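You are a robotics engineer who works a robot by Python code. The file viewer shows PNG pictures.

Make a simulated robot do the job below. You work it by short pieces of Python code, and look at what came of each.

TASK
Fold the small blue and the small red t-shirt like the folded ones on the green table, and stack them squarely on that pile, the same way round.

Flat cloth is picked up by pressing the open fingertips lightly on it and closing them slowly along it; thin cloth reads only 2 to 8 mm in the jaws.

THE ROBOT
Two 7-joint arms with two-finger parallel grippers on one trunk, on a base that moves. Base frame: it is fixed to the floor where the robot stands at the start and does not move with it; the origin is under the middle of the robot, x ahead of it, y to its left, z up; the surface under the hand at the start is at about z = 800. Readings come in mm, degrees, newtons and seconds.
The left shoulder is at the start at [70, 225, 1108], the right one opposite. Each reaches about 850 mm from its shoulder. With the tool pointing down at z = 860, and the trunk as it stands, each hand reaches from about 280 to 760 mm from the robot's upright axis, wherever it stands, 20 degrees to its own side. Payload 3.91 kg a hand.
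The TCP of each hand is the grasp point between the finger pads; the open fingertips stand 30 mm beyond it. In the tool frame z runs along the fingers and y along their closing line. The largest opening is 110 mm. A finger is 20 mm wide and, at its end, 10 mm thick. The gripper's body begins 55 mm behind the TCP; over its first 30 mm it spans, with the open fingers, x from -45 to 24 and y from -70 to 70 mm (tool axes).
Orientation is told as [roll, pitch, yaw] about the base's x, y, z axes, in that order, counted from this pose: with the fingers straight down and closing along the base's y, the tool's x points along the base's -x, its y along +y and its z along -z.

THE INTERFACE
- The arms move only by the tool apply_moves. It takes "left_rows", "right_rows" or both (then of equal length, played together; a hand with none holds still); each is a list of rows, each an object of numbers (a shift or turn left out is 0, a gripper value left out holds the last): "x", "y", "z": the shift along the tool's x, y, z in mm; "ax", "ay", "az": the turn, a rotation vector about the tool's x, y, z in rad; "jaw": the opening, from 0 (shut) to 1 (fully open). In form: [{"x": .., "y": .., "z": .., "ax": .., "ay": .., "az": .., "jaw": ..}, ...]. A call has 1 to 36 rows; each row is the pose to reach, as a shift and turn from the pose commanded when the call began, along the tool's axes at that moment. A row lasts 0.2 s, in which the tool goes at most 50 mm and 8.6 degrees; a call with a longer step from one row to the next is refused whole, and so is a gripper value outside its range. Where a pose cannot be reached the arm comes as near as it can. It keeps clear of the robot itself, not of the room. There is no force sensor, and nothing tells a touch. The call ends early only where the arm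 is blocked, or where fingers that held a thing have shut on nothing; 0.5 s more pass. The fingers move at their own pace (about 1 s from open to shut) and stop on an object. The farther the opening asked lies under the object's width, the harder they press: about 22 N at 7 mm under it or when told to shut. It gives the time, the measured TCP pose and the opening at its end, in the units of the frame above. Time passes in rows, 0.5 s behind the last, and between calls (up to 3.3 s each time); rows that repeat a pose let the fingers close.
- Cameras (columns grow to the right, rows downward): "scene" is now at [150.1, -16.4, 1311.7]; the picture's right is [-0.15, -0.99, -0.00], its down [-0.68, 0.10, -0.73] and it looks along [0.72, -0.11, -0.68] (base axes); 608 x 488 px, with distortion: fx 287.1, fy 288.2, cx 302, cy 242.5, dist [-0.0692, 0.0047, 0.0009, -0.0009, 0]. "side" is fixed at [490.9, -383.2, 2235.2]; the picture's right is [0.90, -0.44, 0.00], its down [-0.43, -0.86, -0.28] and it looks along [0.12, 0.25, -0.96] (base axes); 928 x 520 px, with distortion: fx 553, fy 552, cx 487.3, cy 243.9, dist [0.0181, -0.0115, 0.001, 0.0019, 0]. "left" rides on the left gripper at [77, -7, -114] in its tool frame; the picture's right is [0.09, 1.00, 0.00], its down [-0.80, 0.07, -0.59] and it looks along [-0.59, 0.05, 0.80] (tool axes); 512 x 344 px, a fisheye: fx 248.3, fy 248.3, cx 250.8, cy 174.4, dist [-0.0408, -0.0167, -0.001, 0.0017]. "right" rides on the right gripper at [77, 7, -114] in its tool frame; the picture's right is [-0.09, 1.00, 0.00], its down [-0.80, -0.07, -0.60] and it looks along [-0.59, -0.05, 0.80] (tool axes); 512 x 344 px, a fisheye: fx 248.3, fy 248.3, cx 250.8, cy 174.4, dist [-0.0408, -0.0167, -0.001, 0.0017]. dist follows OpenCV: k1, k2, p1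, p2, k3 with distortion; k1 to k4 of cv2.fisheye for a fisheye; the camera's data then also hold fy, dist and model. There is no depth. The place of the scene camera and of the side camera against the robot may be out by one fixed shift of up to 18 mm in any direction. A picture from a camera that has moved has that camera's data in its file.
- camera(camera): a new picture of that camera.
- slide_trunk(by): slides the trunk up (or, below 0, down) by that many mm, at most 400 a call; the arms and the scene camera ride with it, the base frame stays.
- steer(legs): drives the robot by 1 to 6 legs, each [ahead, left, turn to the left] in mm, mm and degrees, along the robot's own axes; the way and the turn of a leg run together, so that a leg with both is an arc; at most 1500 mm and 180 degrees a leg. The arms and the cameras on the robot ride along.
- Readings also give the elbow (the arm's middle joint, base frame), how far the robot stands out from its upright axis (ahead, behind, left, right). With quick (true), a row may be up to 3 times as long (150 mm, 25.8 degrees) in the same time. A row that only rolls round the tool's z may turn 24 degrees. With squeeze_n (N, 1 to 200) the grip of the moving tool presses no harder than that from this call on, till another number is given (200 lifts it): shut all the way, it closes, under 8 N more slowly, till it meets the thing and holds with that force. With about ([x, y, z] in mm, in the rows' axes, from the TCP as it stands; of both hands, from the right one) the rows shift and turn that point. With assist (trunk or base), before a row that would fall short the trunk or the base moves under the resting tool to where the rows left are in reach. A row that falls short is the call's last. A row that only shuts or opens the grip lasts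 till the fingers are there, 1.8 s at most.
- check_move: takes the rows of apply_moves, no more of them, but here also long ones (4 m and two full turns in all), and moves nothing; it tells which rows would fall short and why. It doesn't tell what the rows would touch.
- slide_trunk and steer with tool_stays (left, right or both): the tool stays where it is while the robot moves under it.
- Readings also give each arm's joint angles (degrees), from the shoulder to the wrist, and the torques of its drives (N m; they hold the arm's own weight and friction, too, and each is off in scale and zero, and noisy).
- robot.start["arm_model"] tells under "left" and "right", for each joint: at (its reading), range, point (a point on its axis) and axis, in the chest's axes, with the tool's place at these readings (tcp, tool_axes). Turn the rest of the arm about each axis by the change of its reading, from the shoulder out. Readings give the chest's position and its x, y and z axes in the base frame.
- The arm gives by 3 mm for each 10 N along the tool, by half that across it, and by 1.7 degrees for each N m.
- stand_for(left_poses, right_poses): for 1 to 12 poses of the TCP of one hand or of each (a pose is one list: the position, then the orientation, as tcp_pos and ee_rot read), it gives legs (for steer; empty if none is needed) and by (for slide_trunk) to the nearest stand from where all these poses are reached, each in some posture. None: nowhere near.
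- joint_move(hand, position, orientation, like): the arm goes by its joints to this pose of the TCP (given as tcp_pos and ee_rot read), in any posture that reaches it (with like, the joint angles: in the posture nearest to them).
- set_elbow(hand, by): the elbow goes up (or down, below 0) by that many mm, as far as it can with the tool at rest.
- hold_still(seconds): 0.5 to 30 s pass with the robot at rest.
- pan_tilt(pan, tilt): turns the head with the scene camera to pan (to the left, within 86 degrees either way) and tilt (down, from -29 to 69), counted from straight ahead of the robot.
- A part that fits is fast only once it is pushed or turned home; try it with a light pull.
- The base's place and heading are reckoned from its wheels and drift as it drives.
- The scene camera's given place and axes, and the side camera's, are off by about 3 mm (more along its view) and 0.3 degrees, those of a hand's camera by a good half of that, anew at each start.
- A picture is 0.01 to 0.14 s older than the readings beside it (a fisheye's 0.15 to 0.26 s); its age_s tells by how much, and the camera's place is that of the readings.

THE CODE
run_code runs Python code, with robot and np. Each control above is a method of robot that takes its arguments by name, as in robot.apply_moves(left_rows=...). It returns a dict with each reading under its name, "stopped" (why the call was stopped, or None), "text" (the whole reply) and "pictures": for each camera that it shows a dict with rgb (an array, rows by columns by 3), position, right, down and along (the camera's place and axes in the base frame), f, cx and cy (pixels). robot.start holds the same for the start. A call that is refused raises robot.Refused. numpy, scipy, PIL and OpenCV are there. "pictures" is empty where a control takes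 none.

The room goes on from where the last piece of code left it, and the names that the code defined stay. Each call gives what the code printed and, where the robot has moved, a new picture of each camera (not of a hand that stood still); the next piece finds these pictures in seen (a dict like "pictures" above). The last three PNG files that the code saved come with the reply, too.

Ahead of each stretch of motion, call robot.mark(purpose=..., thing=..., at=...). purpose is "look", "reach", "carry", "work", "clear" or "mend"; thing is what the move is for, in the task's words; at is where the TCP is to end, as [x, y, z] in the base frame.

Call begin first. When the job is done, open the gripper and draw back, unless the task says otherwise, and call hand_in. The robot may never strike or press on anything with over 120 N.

Request:
begin()

```text
The code runs in /workdir/runs/start0.
t: 0.0
left_tcp_pos: [512.6, -5.0, 1065.7]
left_ee_rot: [0.0, 0.0, 0.0]
left_finger_gap: 109.9
left_joint angles: [138.7, -1.9, -123.7, 72.8, -74.2, 56.1, 157.6]
left_joint torques: [10.32, 4.39, 6.49, -4.92, -0.09, -0.08, 0.02]
left_elbow: [276.0, 198.0, 1325.0]
right_tcp_pos: [432.0, -387.6, 1111.1]
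right_ee_rot: [0.0, 0.1, 0.0]
right_finger_gap: 109.9
right_joint angles: [-9.0, 144.7, 15.7, 94.6, -83.9, 53.4, 110.4]
right_joint torques: [8.49, 8.02, 5.97, -5.55, -0.08, -0.04, 0.01]
right_elbow: [128.0, -394.0, 1350.0]
trunk travel left (down, up): [-603.0, 337.0]
robot x, y, heading: [1.7, 0.5, -0.0]
stands out: [560.0, 260.0, 290.0, 470.0]
chest position: [4.2, -1.8, 1107.4]
chest axes: [[1.0, 0.0, -0.0038], [0.0, 1.0, 0.0017], [0.0038, -0.0017, 1.0]]
head pan, tilt: [-8.5, 42.8]
at 0 s; pictures: scene, right, left, side
```

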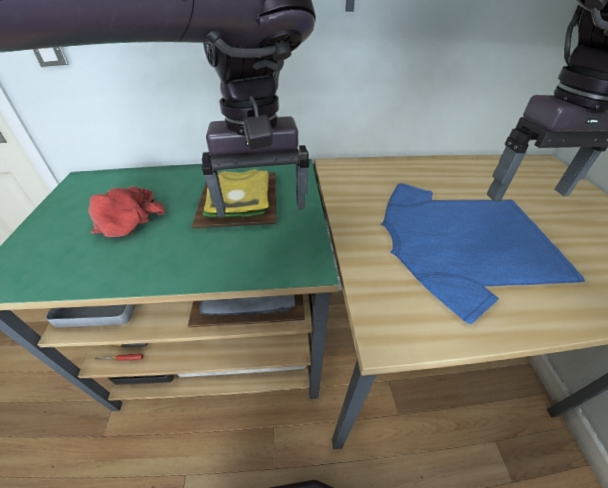

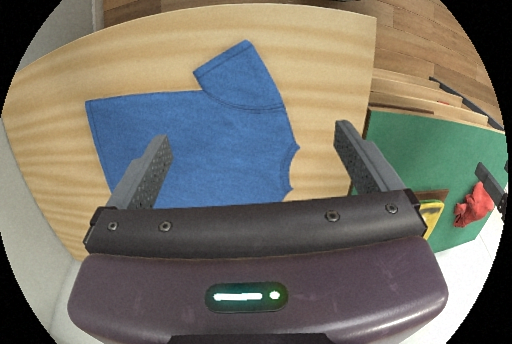

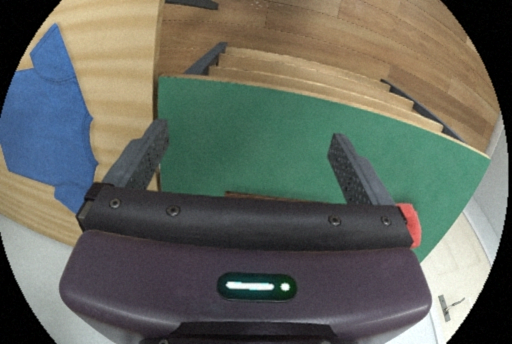

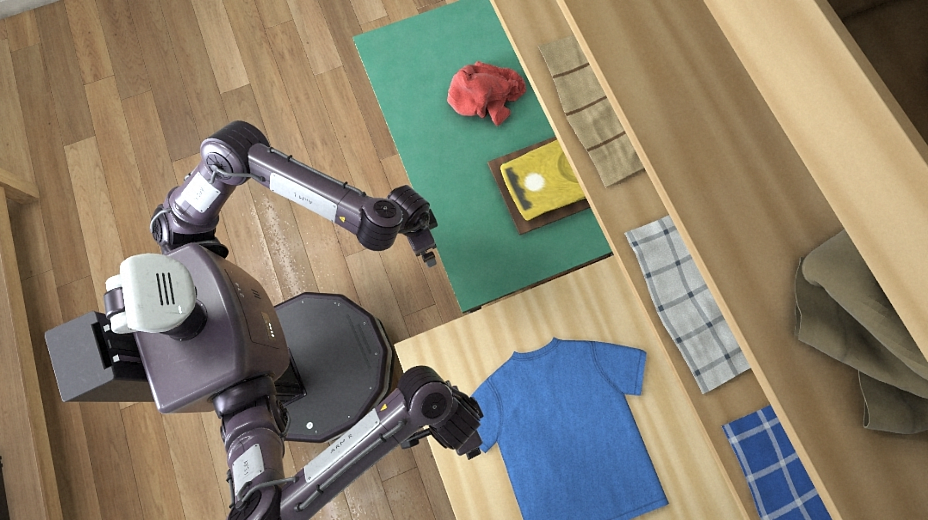

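```python
import cv2, json
from PIL import Image
S=robot.start
print(S.keys())
for k,v in S['pictures'].items():
    print(k,{a:(b if a!='rgb' else b.shape) for a,b in v.items()})
print(S['arm_model'])
def crop(p,box,sc,name):
    im=Image.fromarray(p['rgb']).crop(box)
    im=im.resize((im.width*sc,im.height*sc),Image.BICUBIC); im.save(name)
P=S['pictures']
crop(P['scene'],(60,140,340,320),4,'a.png')
crop(P['side'],(420,30,640,260),5,'b.png')
crop(P['scene'],(350,150,608,380),4,'c.png')
print([m for m in dir(robot) if not m.startswith('_')])
```

```text
dict_keys(['stopped', 'text', 't', 'left_tcp_pos', 'left_ee_rot', 'left_finger_gap', 'left_joint angles', 'left_joint torques', 'left_elbow', 'right_tcp_pos', 'right_ee_rot', 'right_finger_gap', 'right_joint angles', 'right_joint torques', 'right_elbow', 'trunk travel left (down, up)', 'robot x, y, heading', 'stands out', 'chest position', 'chest axes', 'head pan, tilt', 'pictures', 'arm_model'])
scene {'position': array([ 150.1,  -16.4, 1311.7]), 'right': array([-0.1478, -0.989 , -0.0011]), 'down': array([-0.6753,  0.1017, -0.7305]), 'along': array([ 0.7226, -0.1073, -0.6829]), 'f': 287.1, 'cx': 302.0, 'cy': 242.5, 'fy': 288.2, 'dist': array([-0.0692,  0.0047,  0.0009, -0.0009,  0.    ]), 'model': 'radial', 'age_s': 0.029, 'rgb': (488, 608, 3)}
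right {'position': array([ 355.3, -381.5, 1225.4]), 'right': array([ 8.830e-02,  9.961e-01, -3.000e-04]), 'down': array([ 0.8031, -0.071 ,  0.5916]), 'along': array([ 0.5893, -0.0525, -0.8062]), 'f': 248.3, 'cx': 250.8, 'cy': 174.4, 'fy': 248.3, 'dist': array([-0.0408, -0.0167, -0.001 ,  0.0017]), 'model': 'fisheye', 'age_s': 0.225, 'rgb': (344, 512, 3)}
left {'position': array([ 436.7,  -12.2, 1180.3]), 'right': array([-8.900e-02,  9.961e-01,  3.000e-04]), 'down': array([0.8026, 0.0715, 0.5923]), 'along': array([ 0.5899,  0.053 , -0.8057]), 'f': 248.3, 'cx': 250.8, 'cy': 174.4, 'fy': 248.3, 'dist': array([-0.0408, -0.0167, -0.001 ,  0.0017]), 'model': 'fisheye', 'age_s': 0.171, 'rgb': (344, 512, 3)}
side {'position': array([ 490.9, -383.2, 2235.2]), 'right': array([ 0.8966, -0.4429,  0.    ]), 'down': array([-0.4258, -0.8619, -0.2755]), 'along': array([ 0.122 ,  0.247 , -0.9613]), 'f': 553.0, 'cx': 487.3, 'cy': 243.9, 'fy': 552.0, 'dist': array([ 0.0181, -0.0115,  0.001 ,  0.0019,  0.    ]), 'model': 'radial', 'age_s': 0.063, 'rgb': (520, 928, 3)}
{'left': {'at': [138.72, -1.95, -123.74, 72.82, -74.24, 56.13, 157.65], 'range': [[-66.0, 170.0], [-23.0, 147.0], [-147.0, 147.0], [2.0, 144.0], [-84.0, 84.0], [-115.0, 115.0], [-172.0, 172.0]], 'point': [[65.8, 156.8, 0.2], [65.8, 226.8, 0.1], [124.9, 223.9, 67.9], [270.8, 200.4, 218.4], [445.2, -24.6, 193.8], [503.1, -1.0, 152.3], [503.5, -1.1, 97.3]], 'axis': [[0.0, -1.0, 0.0017], [-0.7539, 0.0011, 0.6569], [-0.6566, 0.0327, -0.7536], [0.6394, 0.5542, -0.533], [-0.5091, -0.2144, -0.8336], [-0.3808, 0.9246, -0.0052], [-0.0075, 0.0025, 1.0]], 'slides': [False, False, False, False, False, False, False], 'tcp': [504.5, -1.4, -37.7], 'tool_axes': [[-1.0, -0.0006, -0.0075], [-0.0006, 1.0, -0.0025], [0.0075, -0.0025, -1.0]]}, 'right':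 {'at': [-9.01, 144.72, 15.69, 94.6, -83.88, 53.39, 110.44], 'range': [[-66.0, 170.0], [-23.0, 147.0], [-147.0, 147.0], [2.0, 144.0], [-84.0, 84.0], [-115.0, 115.0], [-172.0, 172.0]], 'point': [[65.8, -153.2, 0.7], [65.8, -223.2, 0.8], [77.0, -275.0, 73.5], [122.7, -391.6, 243.3], [401.0, -326.9, 242.9], [422.3, -383.4, 198.5], [422.7, -383.6, 143.5]], 'axis': [[0.0, -1.0, 0.0017], [-0.9883, 0.0003, 0.1528], [0.1248, -0.5762, 0.8077], [-0.1823, 0.7869, 0.5895], [0.2025, -0.5566, 0.8057], [0.9372, 0.3487, 0.0053], [0.0067, -0.0028, -1.0]], 'slides': [False, False, False, False, False, False, False], 'tcp': [423.6, -383.9, 8.5], 'tool_axes': [[-1.0, 0.0007, -0.0067], [0.0007, 1.0, -0.0028], [0.0067, -0.0028, -1.0]]}}
['Refused', 'start']
at 0 s; pictures: a.png, b.png, c.png
```

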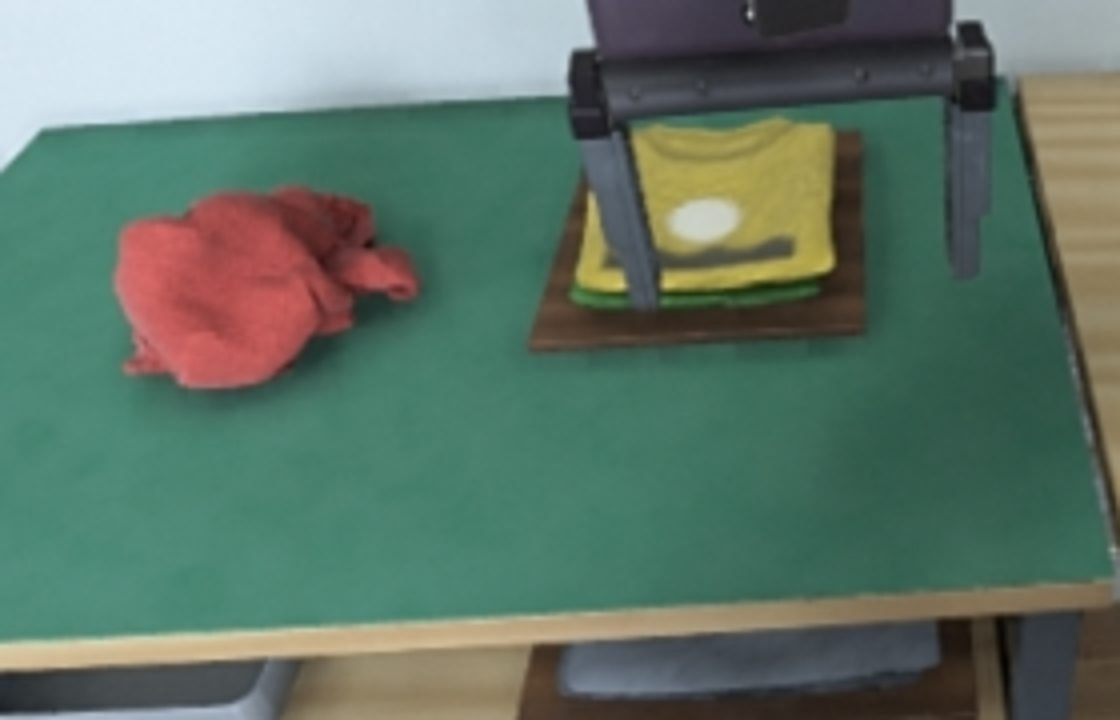

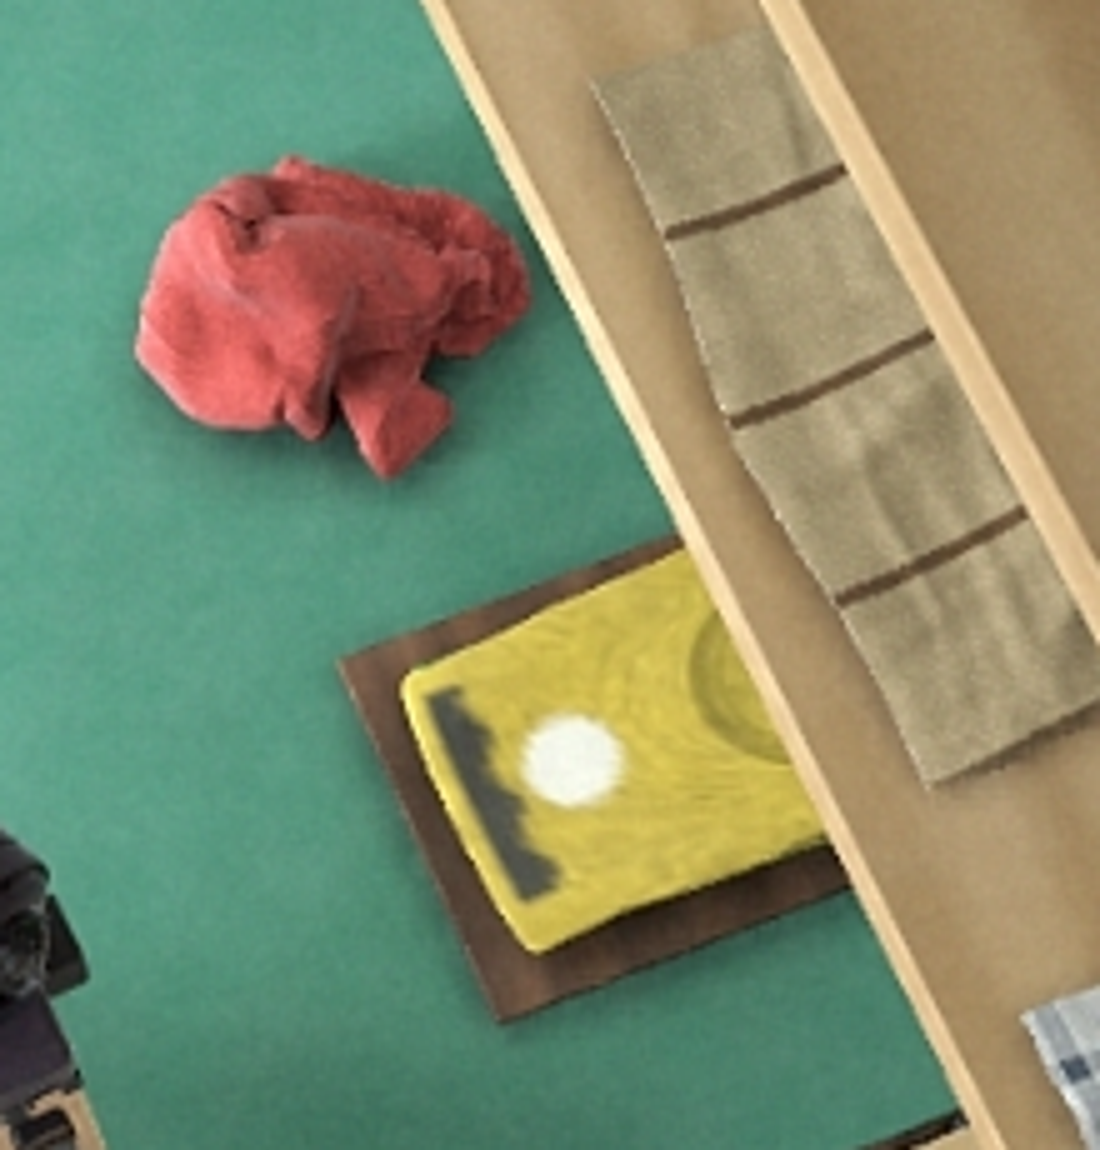

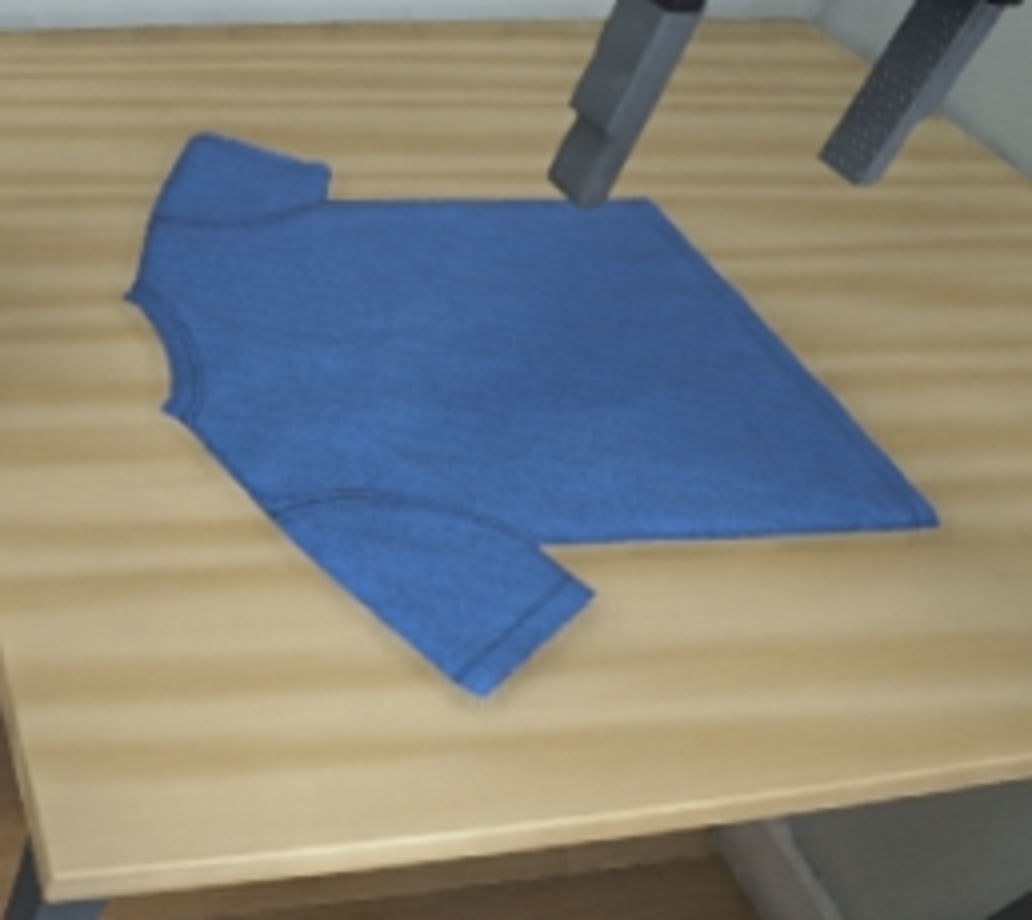

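```python
from scipy.spatial.transform import Rotation as Rot
from PIL import ImageDraw
def Kof(p): return np.array([[p['f'],0,p['cx']],[0,p.get('fy',p['f']),p['cy']],[0,0,1.]])
def Rof(p): return np.array([p['right'],p['down'],p['along']],float)
def proj(p,X):
    X=np.asarray(X,float).reshape(-1,3)
    c=(X-p['position'])@Rof(p).T
    d=p['dist']
    if p['model']=='fisheye':
        r=np.hypot(c[:,0],c[:,1])+1e-9; th=np.arctan2(r,c[:,2])
        td=th*(1+d[0]*th**2+d[1]*th**4+d[2]*th**6+d[3]*th**8)
        x=c[:,0]/r*td; y=c[:,1]/r*td
        bad=th>1.45
    else:
        z=np.maximum(c[:,2],1e-3)
        a=c[:,0]/z;b=c[:,1]/z;r2=a*a+b*b
        k=1+d[0]*r2+d[1]*r2**2+d[4]*r2**3
        x=a*k+2*d[2]*a*b+d[3]*(r2+2*a*a); y=b*k+d[2]*(r2+2*b*b)+2*d[3]*a*b
        bad=(c[:,2]<1)|(r2>3.5)
    uv=np.stack([p['f']*x+p['cx'],p['fy']*y+p['cy']],1)
    uv[bad]=-1000
    return uv
def ray(p,uv):
    uv=np.asarray(uv,float).reshape(-1,1,2)
    if p['model']=='fisheye':
        x=(uv[:,0,0]-p['cx'])/p['f'];y=(uv[:,0,1]-p['cy'])/p['fy'];td=np.hypot(x,y)+1e-9;th=td.copy();d=p['dist']
        for i in range(30): th=td/(1+d[0]*th**2+d[1]*th**4+d[2]*th**6+d[3]*th**8)
        c=np.stack([x/td*np.sin(th),y/td*np.sin(th),np.cos(th)],1)
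    else:
        n=cv2.undistortPointsIter(uv,Kof(p),p['dist'],None,None,(cv2.TERM_CRITERIA_COUNT|cv2.TERM_CRITERIA_EPS,50,1e-9)).reshape(-1,2)
        c=np.c_[n,np.ones(len(n))]
    v=c@Rof(p); return v/np.linalg.norm(v,axis=1,keepdims=True)
def onz(p,uv,z):
    v=ray(p,uv); t=(z-p['position'][2])/v[:,2]
    return p['position']+v*t[:,None]
def tri(*pairs):
    A=np.zeros((3,3));b=np.zeros(3);L=[]
    for p,uv in pairs:
        v=ray(p,uv)[0];M=np.eye(3)-np.outer(v,v);A+=M;b+=M@p['position'];L.append((M,p['position']))
    X=np.linalg.solve(A,b)
    return X.round(1),[round(float(np.linalg.norm(M@(X-o))),1) for M,o in L]
def ortho(p,z,xr,yr,sc=1.5,name=None,grid=50,pts=None):
    # up = +x, left = +y
    xs=np.arange(xr[1],xr[0],-1/sc);ys=np.arange(yr[1],yr[0],-1/sc)
    Y,X=np.meshgrid(ys,xs)
    uv=proj(p,np.stack([X.ravel(),Y.ravel(),np.full(X.size,z)],1)).astype(np.float32)
    im=cv2.remap(p['rgb'],uv[:,0].reshape(X.shape),uv[:,1].reshape(X.shape),cv2.INTER_CUBIC)
    if name is None: return im
    I=Image.fromarray(im);D=ImageDraw.Draw(I,'RGBA')
    if grid:
        for x in range(int(np.ceil(xr[0]/grid))*grid,int(xr[1])+1,grid):
            r=(xr[1]-x)*sc;D.line([(0,r),(I.width,r)],fill=(255,255,255,60));D.text((2,r-11),str(x),fill=(0,0,0,255))
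        for y in range(int(np.ceil(yr[0]/grid))*grid,int(yr[1])+1,grid):
            c=(yr[1]-y)*sc;D.line([(c,0),(c,I.height)],fill=(255,255,255,60));D.text((c+2,2),str(y),fill=(0,0,0,255))
    if pts is not None:
        for q in pts:
            c=(yr[1]-q[1])*sc;r=(xr[1]-q[0])*sc;D.ellipse([c-3,r-3,c+3,r+3],outline=(255,0,255,255),width=2)
    I.save(name); return im
sc_,sd_,rt_,lf_=P['scene'],P['side'],P['right'],P['left']
print('wood corner',tri((sc_,(361.5,370)),(sd_,(395,344)),(rt_,(376,18))))
print('green corner near right',tri((sc_,(339,285)),(sd_,(463,311)),(lf_,(160,77))))
print('blue near sleeve tip',tri((sc_,(471,324)),(rt_,(246,40))))
print('blue hem near',tri((sc_,(585,281)),(rt_,(85,101))))
print('blue hem far',tri((sc_,(512,200)),(sd_,(668,504))))
print('collar near',tri((sc_,(391,252)),(sd_,(515,352)),(rt_,(299,148))))
print('collar far',tri((sc_,(381.5,224)),(sd_,(554,338)),(rt_,(292,190))))
print('board nl',tri((sc_,(192.5,227)),(sd_,(487.5,162))))
print('board nr',tri((sc_,(276,222)),(sd_,(520,234))))
print('yellow nl',tri((sc_,(204,210)),(sd_,(500.5,167))))
print('yellow nr',tri((sc_,(268,207)),(sd_,(527,220))))
print('sun',tri((sc_,(236,195)),(sd_,(534.5,182.3))))
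ortho(sc_,800,(250,1100),(-950,750),0.8,'a.png')
ortho(sd_,800,(250,1100),(-950,750),0.8,'b.png')
```

```text
wood corner (array([ 342.8, -152.5,  801.2]), [2.8, 3.0, 4.0])
green corner near right (array([ 533.8, -152.1,  807.2]), [4.6, 1.8, 4.0])
blue near sleeve tip (array([ 389.9, -391.8,  816.6]), [1.1, 1.1])
blue hem near (array([ 436.1, -718.5,  829.5]), [0.1, 0.1])
blue hem far (array([ 766.9, -773.2,  819.4]), [1.4, 1.4])
collar near (array([ 607. , -306.5,  812.5]), [3.5, 2.5, 4.9])
collar far (array([ 712.1, -319.5,  813.8]), [3.8, 2.7, 5.1])
board nl (array([776. , 190.9, 819.6]), [2.0, 2.0])
board nr (array([760.7, -34.8, 821. ]), [1.0, 1.0])
yellow nl (array([793.5, 150.1, 857.8]), [1.2, 1.2])
yellow nr (array([788.6, -17. , 852.9]), [1.5, 1.5])
sun (array([855.3,  68.8, 856.1]), [0.5, 0.5])
at 0 s; pictures: a.png, b.png
```

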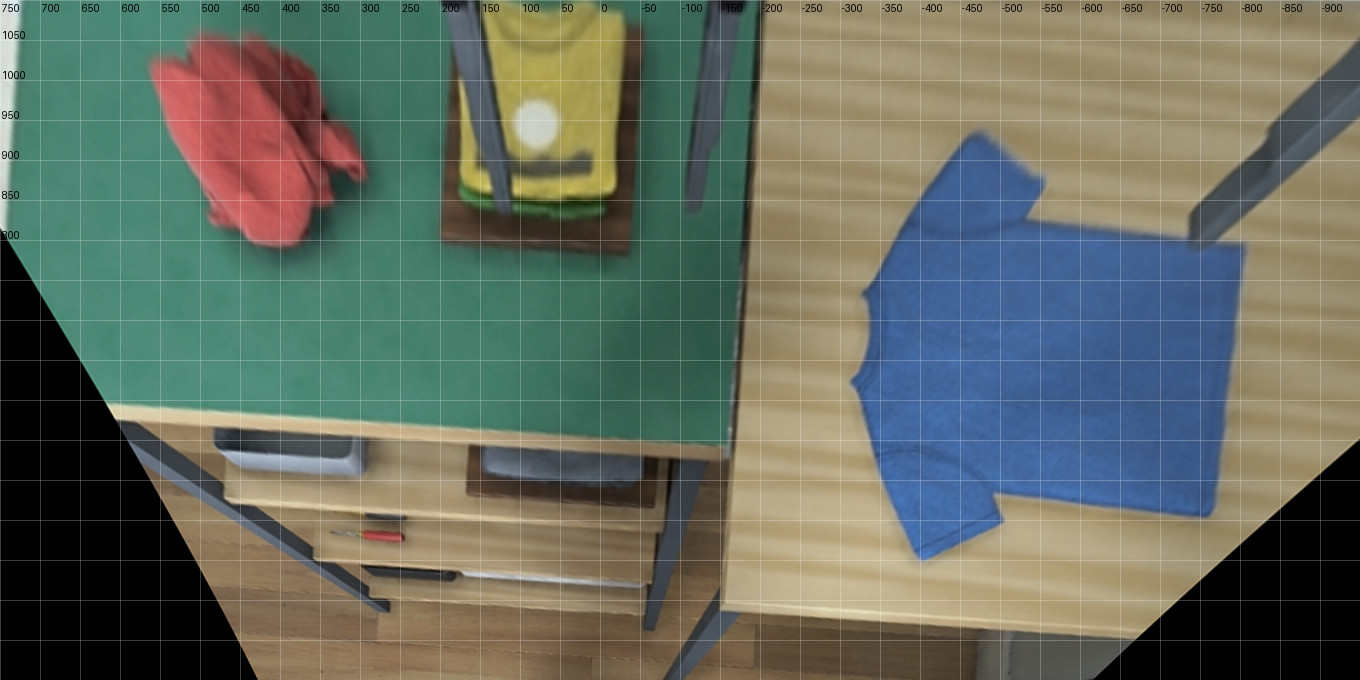

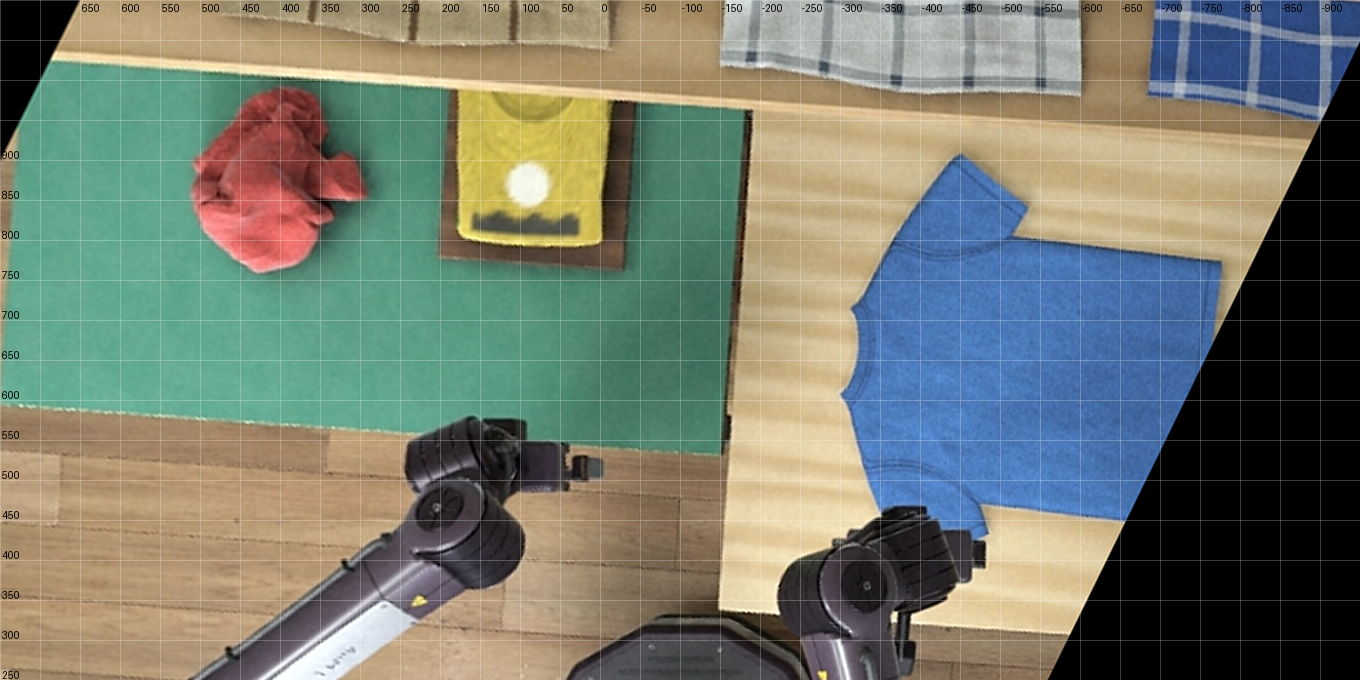

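```python
def ortho_multi(ps,z,xr,yr,sc,name,grid=50,pts=None):
    ims=[]
    for i,p in enumerate(ps):
        ortho(p,z,xr,yr,sc,'/tmp/_t.png',grid,pts); ims.append(np.array(Image.open('/tmp/_t.png')))
    Image.fromarray(np.concatenate(ims,1)).save(name)
ortho_multi([rt_,lf_],803,(300,950),(-600,-100),1.5,'a.png')
def Rtool(rot):
    return Rot.from_euler('xyz',rot,degrees=True).as_matrix()@np.diag([-1.,1,-1])
def tips(pos,rot,gap):
    R=Rtool(rot);o=[]
    for s in(-1,1):
        for x in(-10,10):
            for t in (0,10):
                o.append(np.array(pos)+R@np.array([x,s*(gap/2+t),30]))
    return np.array(o)
def cropm(p,box,sc,name,pts=None):
    im=Image.fromarray(p['rgb']).crop(box)
    im=im.resize((im.width*sc,im.height*sc),Image.BICUBIC);D=ImageDraw.Draw(im)
    if pts is not None:
        for u,v in proj(p,pts):
            c=(u+.5-box[0])*sc;r=(v+.5-box[1])*sc;D.ellipse([c-2,r-2,c+2,r+2],fill=(255,0,255))
    if name: im.save(name)
    return im
T=np.r_[tips(S['left_tcp_pos'],S['left_ee_rot'],110),tips(S['right_tcp_pos'],S['right_ee_rot'],110)]
a=cropm(sc_,(190,140,330,230),8,None,T);b=cropm(sc_,(468,120,608,210),8,None,T)
Image.fromarray(np.concatenate([np.array(a),np.array(b)],0)).save('b.png')
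a=cropm(sd_,(390,200,460,280),8,None,T);b=cropm(sd_,(430,390,500,470),8,None,T)
Image.fromarray(np.concatenate([np.array(a),np.array(b)],1)).save('c.png')
```

```text
at 0 s; pictures: a.png, b.png, c.png
```

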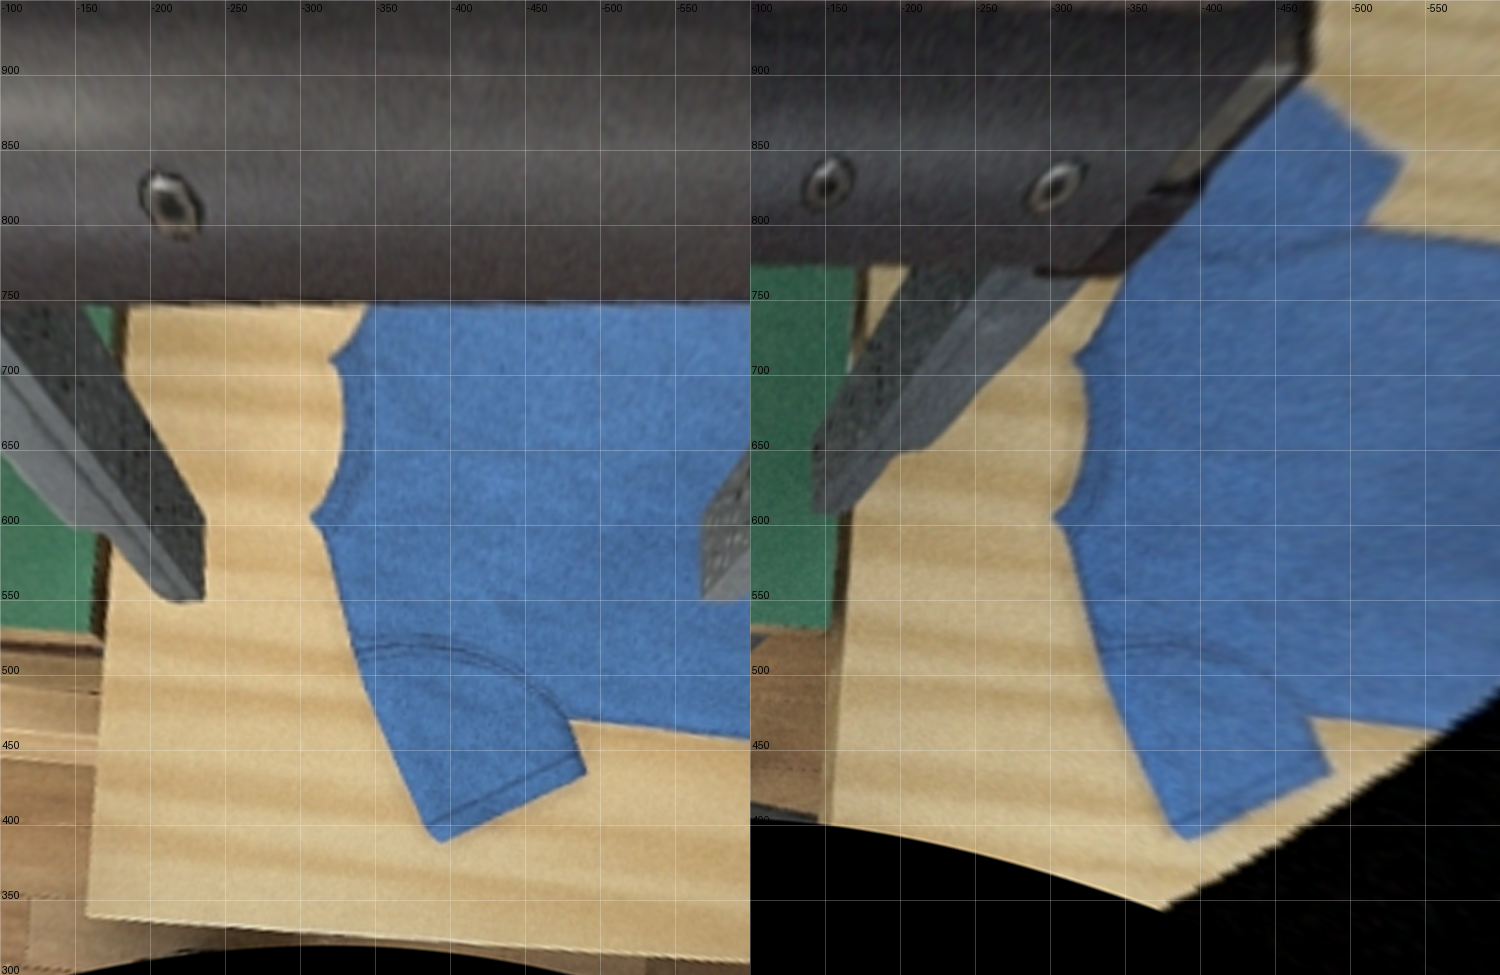

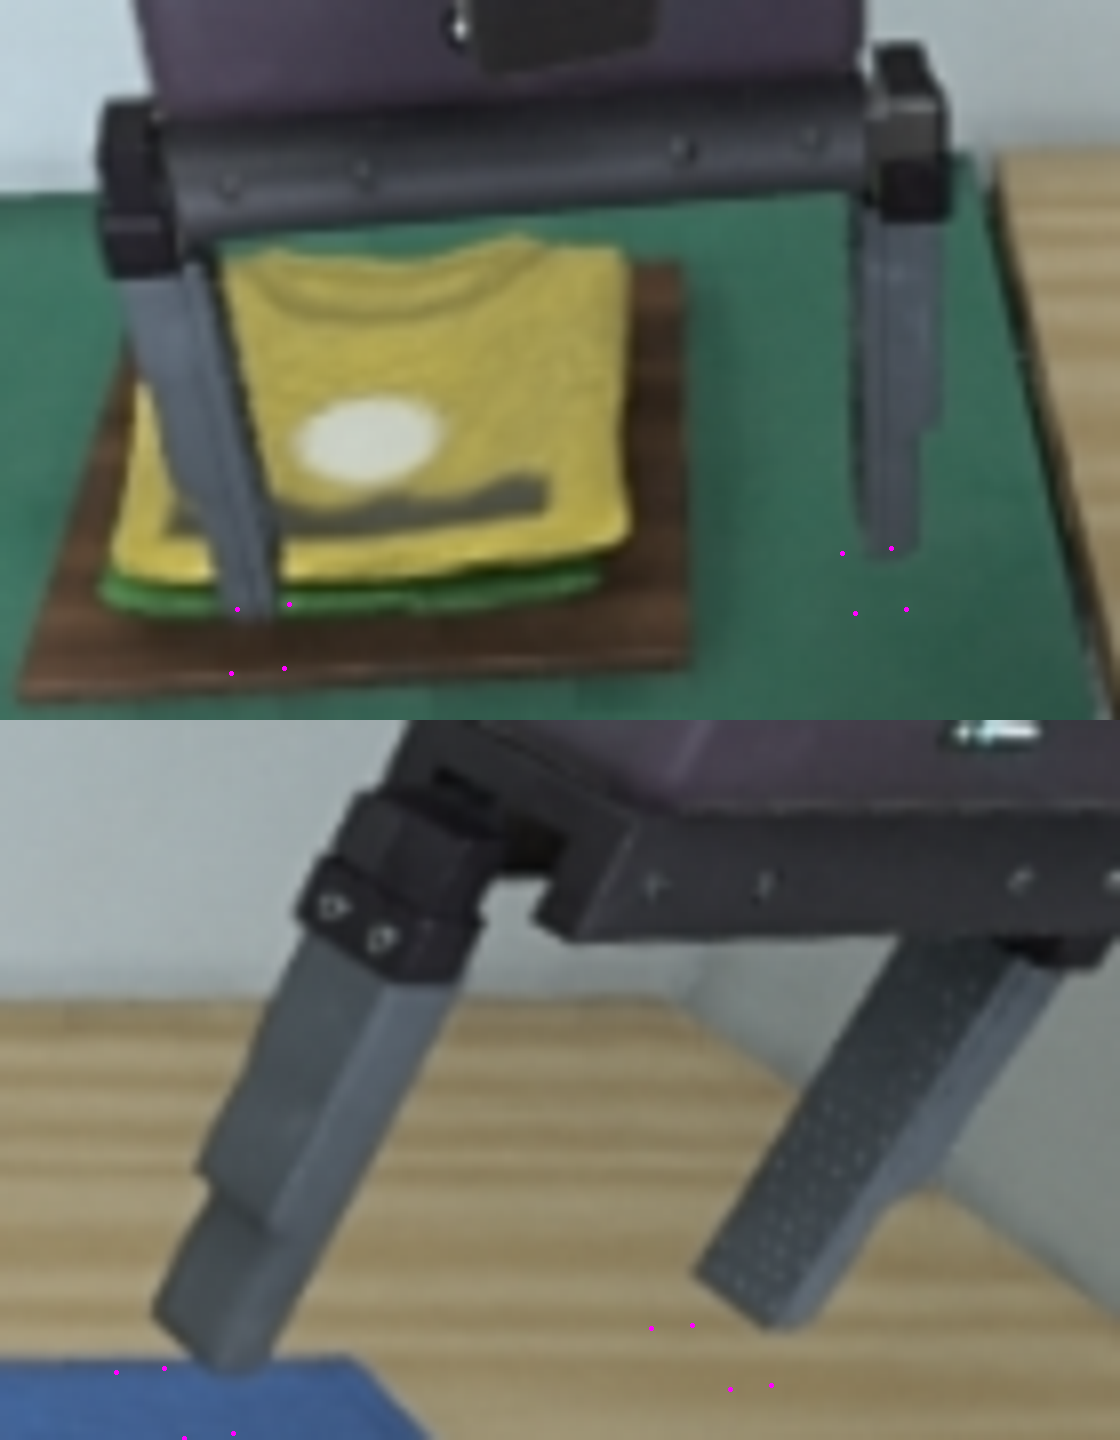

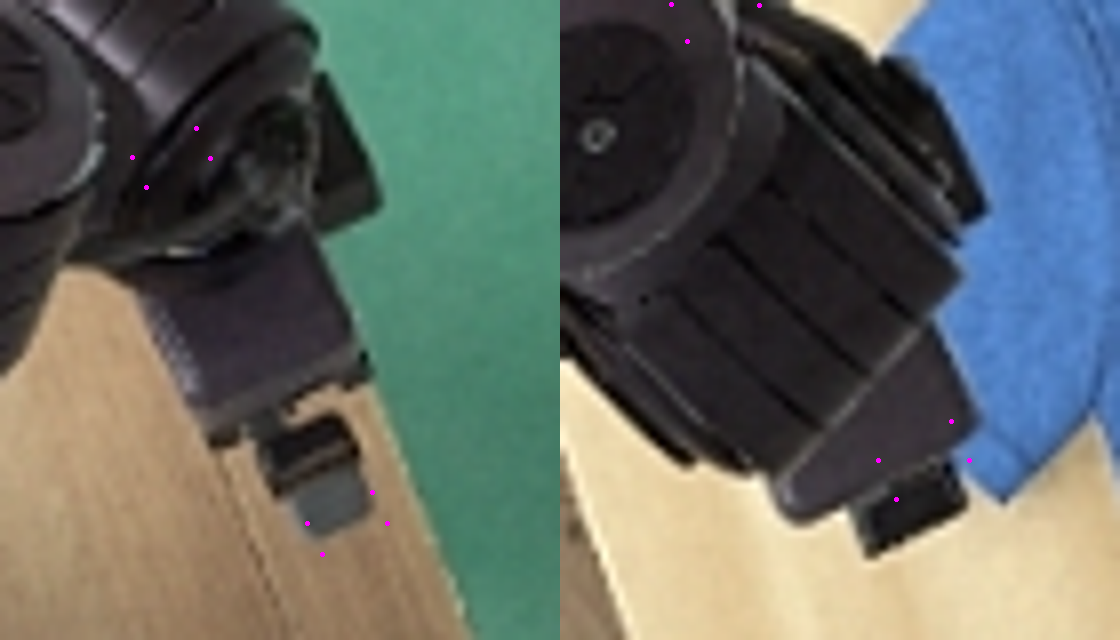

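```python
from scipy.optimize import least_squares
def adj(p,d,w=(0,0,0)):
    q=dict(p);R=Rof(p);R2=Rot.from_rotvec(np.radians(w)).as_matrix()@R
    q['position']=p['position']+np.array(d);q['right'],q['down'],q['along']=R2;return q
def tp(h,x,y): return np.array(S[h+'_tcp_pos'])+Rtool(S[h+'_ee_rot'])@np.array([x,y,30])
fix=[('scene',tp('left',10,-55),(298.25,209.5)),('scene',tp('left',10,-65),(304.1,208.9)),('scene',tp('left',10,55),(224.25,216.75)),('scene',tp('left',10,65),(218,217.25)),
('scene',tp('right',10,65),(495,201.4)),('scene',tp('right',10,55),(501,200.75)),('scene',tp('right',-10,65),(486.5,193.9)),('scene',tp('right',10,-55),(563.75,195.75)),('scene',tp('right',10,-65),(569,195.1)),('scene',tp('right',-10,-55),(554,188.6)),
('side',tp('left',10,-65),(390+312/8-.5,200+542/8-.5)),('side',tp('left',-10,-65),(390+375/8-.5,200+512/8-.5))]
def fo(p,x,y,z): return proj(p,[x,y,z])[0]
def o1(c,r): return (950-r/1.5,-100-c/1.5)
def o2(c,r): return (1100-r/.8,750-c/.8)
feat={
'wc':{'right':o1(87,916),'scene':o2(722,603),'side':o2(718,609)},
'gc':{'left':o1(83,630),'right':o1(92,635),'scene':o2(727,446),'side':o2(723,454)},
'cn':{'right':o1(310,517),'left':o1(302,517),'scene':o2(850,381),'side':o2(841,394)},
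'cf':{'right':o1(330,360),'left':o1(322,358),'scene':o2(861,294),'side':o2(850,308)},
'st':{'right':o1(441,843),'left':o1(435,840),'scene':o2(921,561)},
'sb':{'right':o1(588,773),'left':o1(584,773),'scene':o2(1004,521),'side':o2(988,533)},
'ap':{'right':o1(569,719),'left':o1(559,716),'scene':o2(994,493),'side':o2(980,504)},
'fsb':{'left':o1(657,160),'scene':o2(1046,180),'side':o2(1028,207)},
'hf':{'scene':o2(1246,243),'side':o2(1222,262)},
}
names=list(feat);cams=['scene','side','left','right']
obs=[(n,c,fo(P[c],*xy,803 if c in('left','right') else 800)) for n in names for c,xy in feat[n].items()]
def res(v):
    C={c:adj(P[c],v[6*i:6*i+3],v[6*i+3:6*i+6]) for i,c in enumerate(cams)}
    z=v[24];X={n:np.r_[v[25+2*i:27+2*i],z+(0 if n in('wc','gc') else 3)] for i,n in enumerate(names)}
    r=[(proj(C[c],X[n])[0]-uv)/0.6 for n,c,uv in obs]+[(proj(C[c],x)[0]-np.array(uv))/0.7 for c,x,uv in fix]
    r+=[v[0:3]/11,v[3:6]/.2,v[6:9]/11,v[9:12]/.2,v[12:15]/1.2,v[15:18]/.12,v[18:21]/1.2,v[21:24]/.12]
    return np.concatenate(r)
v0=np.r_[np.zeros(24),800,np.ravel([list(feat[n].values())[0] for n in names])]
o=least_squares(res,v0);v=o.x
print(v[:24].reshape(4,6).round(2),v[24],np.sqrt(np.diag(np.linalg.inv(o.jac.T@o.jac)))[24],np.sqrt(np.mean(o.fun**2)))
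print(dict(zip(names,v[25:].reshape(-1,2).round(1).tolist())))
CAL={c:(v[6*i:6*i+3],v[6*i+3:6*i+6]) for i,c in enumerate(cams)}
robot.mark(purpose='look',thing='the shelf and the wall by the folding table',at=list(S['right_tcp_pos']))
r=robot.pan_tilt(pan=-35,tilt=15)
print(r['text'])
```

```text
[[ 0.99  1.47 -9.83  0.4  -0.02 -0.07]
 [ 0.73 -4.74  2.7  -0.04 -0.02  0.11]
 [ 0.8   0.88  0.07  0.05 -0.07 -0.01]
 [ 1.11  1.2   0.55  0.07 -0.07 -0.11]] 795.8023617493311 1.7030597596938224 0.6144737182724601
{'wc': [340.7, -150.0], 'gc': [533.1, -155.8], 'cn': [609.5, -304.0], 'cf': [716.4, -316.9], 'st': [390.6, -391.8], 'sb': [437.2, -490.8], 'ap': [473.2, -478.9], 'fsb': [846.8, -539.1], 'hf': [775.8, -782.9]}
t: 1.3
left_tcp_pos: [512.8, -5.0, 1065.7]
left_ee_rot: [0.1, 0.1, 0.0]
left_finger_gap: 109.9
left_joint angles: [138.7, -2.1, -123.9, 72.7, -74.3, 56.3, 157.5]
left_joint torques: [10.05, 4.71, 6.03, -4.69, -0.18, -0.04, -0.03]
left_elbow: [276.0, 197.0, 1325.0]
right_tcp_pos: [432.0, -387.9, 1111.2]
right_ee_rot: [0.1, 0.1, 0.0]
right_finger_gap: 109.9
right_joint angles: [-9.1, 144.8, 15.6, 94.5, -83.9, 53.5, 110.3]
right_joint torques: [8.51, 7.47, 5.98, -5.56, -0.06, -0.02, 0.02]
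right_elbow: [128.0, -394.0, 1350.0]
trunk travel left (down, up): [-603.0, 337.0]
robot x, y, heading: [1.7, 0.5, -0.0]
stands out: [560.0, 260.0, 290.0, 470.0]
chest position: [4.2, -1.9, 1107.4]
chest axes: [[1.0, 0.0, -0.0038], [0.0, 1.0, 0.0017], [0.0038, -0.0017, 1.0]]
head pan, tilt: [-34.9, 15.0]
at 1 s; pictures: scene, side
```

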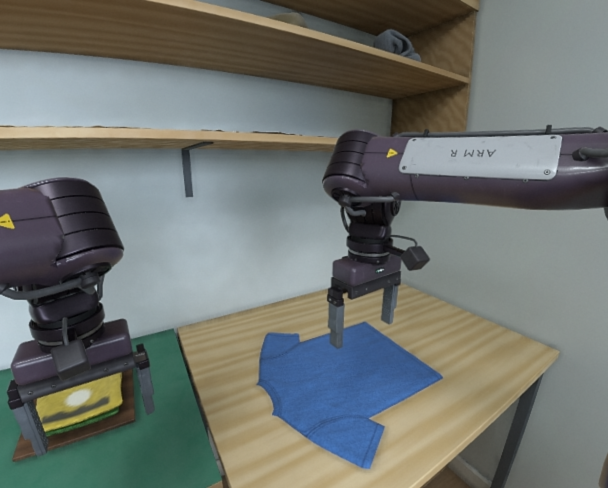

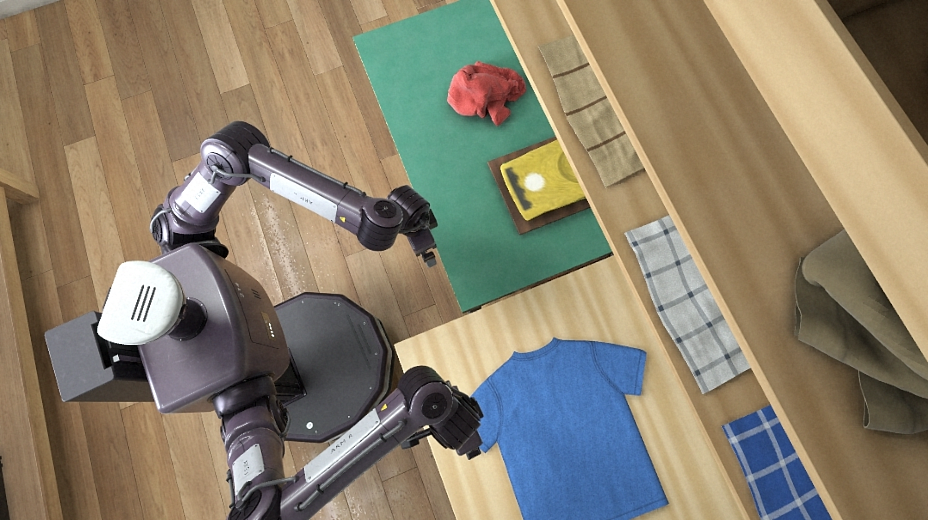

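```python
def cal(p,c): return adj(p,*CAL[c])
def G(c,fresh=False):
    if fresh: p=robot.camera(camera=c)['pictures'][c]
    else: p=seen[c]
    return cal(p,c) if c in('scene','side') else p
s2=G('scene');s1=cal(P['scene'],'scene');sd=G('side')
print(s2['position'],s2['along'])
print('table corners',onz(s2,[(559,351),(177,328),(402,283)],797).round())
print('green far',onz(s1,[(70,172),(313,160),(0,247),(0,303)],797).round())
# shelf front top edge: plane from side camera, rays from scene
a,b=ray(sd,[(491,0),(752,519)]);n=np.cross(a,b)
for uv in[(2,127),(150,130),(330,137),(2,137),(150,139),(330,145)]:
    v_=ray(s2,uv)[0];t=(sd['position']-s2['position'])@n/(v_@n);print(uv,(s2['position']+t*v_).round())
a,b=ray(sd,[(557,0),(826,519)]);n=np.cross(a,b)
for uv in[(200,2),(467,78)]:
    v_=ray(s2,uv)[0];t=(sd['position']-s2['position'])@n/(v_@n);print(uv,(s2['position']+t*v_).round())
print('bracket',tri((s1,(350,11)),(s2,(189,196))))
ortho(s2,797,(200,1200),(-1250,250),0.9,'a.png')
for nm,u1,u2 in [('board nl',(192.5,227),(487.5,162)),('board nr',(276,222),(520,234)),('yel nl',(204,210),(500.5,167)),('yel nr',(268,207),(527,220)),('sun',(236,195),(534.5,182.3))]:
    print(nm,tri((s1,u1),(sd,u2)))
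ortho_multi([s1,s2,sd],845,(720,1080),(-80,230),1.7,'b.png')
```

```text
[ 146.98633742  -64.22560226 1353.16965518] [ 0.78938779 -0.55171436 -0.26902694]
table corners [[  272. -1145.   797.]
 [ 1118.  -205.   797.]
 [  910. -1186.   797.]]
green far [[1184.  701.  797.]
 [1108. -199.  797.]
 [ 786.  727.  797.]
 [ 586.  608.  797.]]
(2, 127) [ 790.   70. 1419.]
(150, 130) [ 777. -152. 1416.]
(330, 137) [ 751. -576. 1418.]
(2, 137) [ 795.   74. 1404.]
(150, 139) [ 783. -151. 1400.]
(330, 145) [ 757. -581. 1398.]
(200, 2) [ 763. -259. 1655.]
(467, 78) [  695. -1153.  1649.]
bracket (array([1144.4, -303. , 1246. ]), [2.3, 2.3])
board nl (array([781.9, 195.8, 799.7]), [2.7, 2.7])
board nr (array([766.8, -33.1, 800.2]), [1.4, 1.4])
yel nl (array([799.8, 154.4, 838.3]), [0.5, 0.5])
yel nr (array([795.2, -15. , 832.6]), [1.9, 1.9])
sun (array([863. ,  72.2, 835.6]), [1.3, 1.3])
at 1 s; pictures: a.png, _t.png, b.png
```

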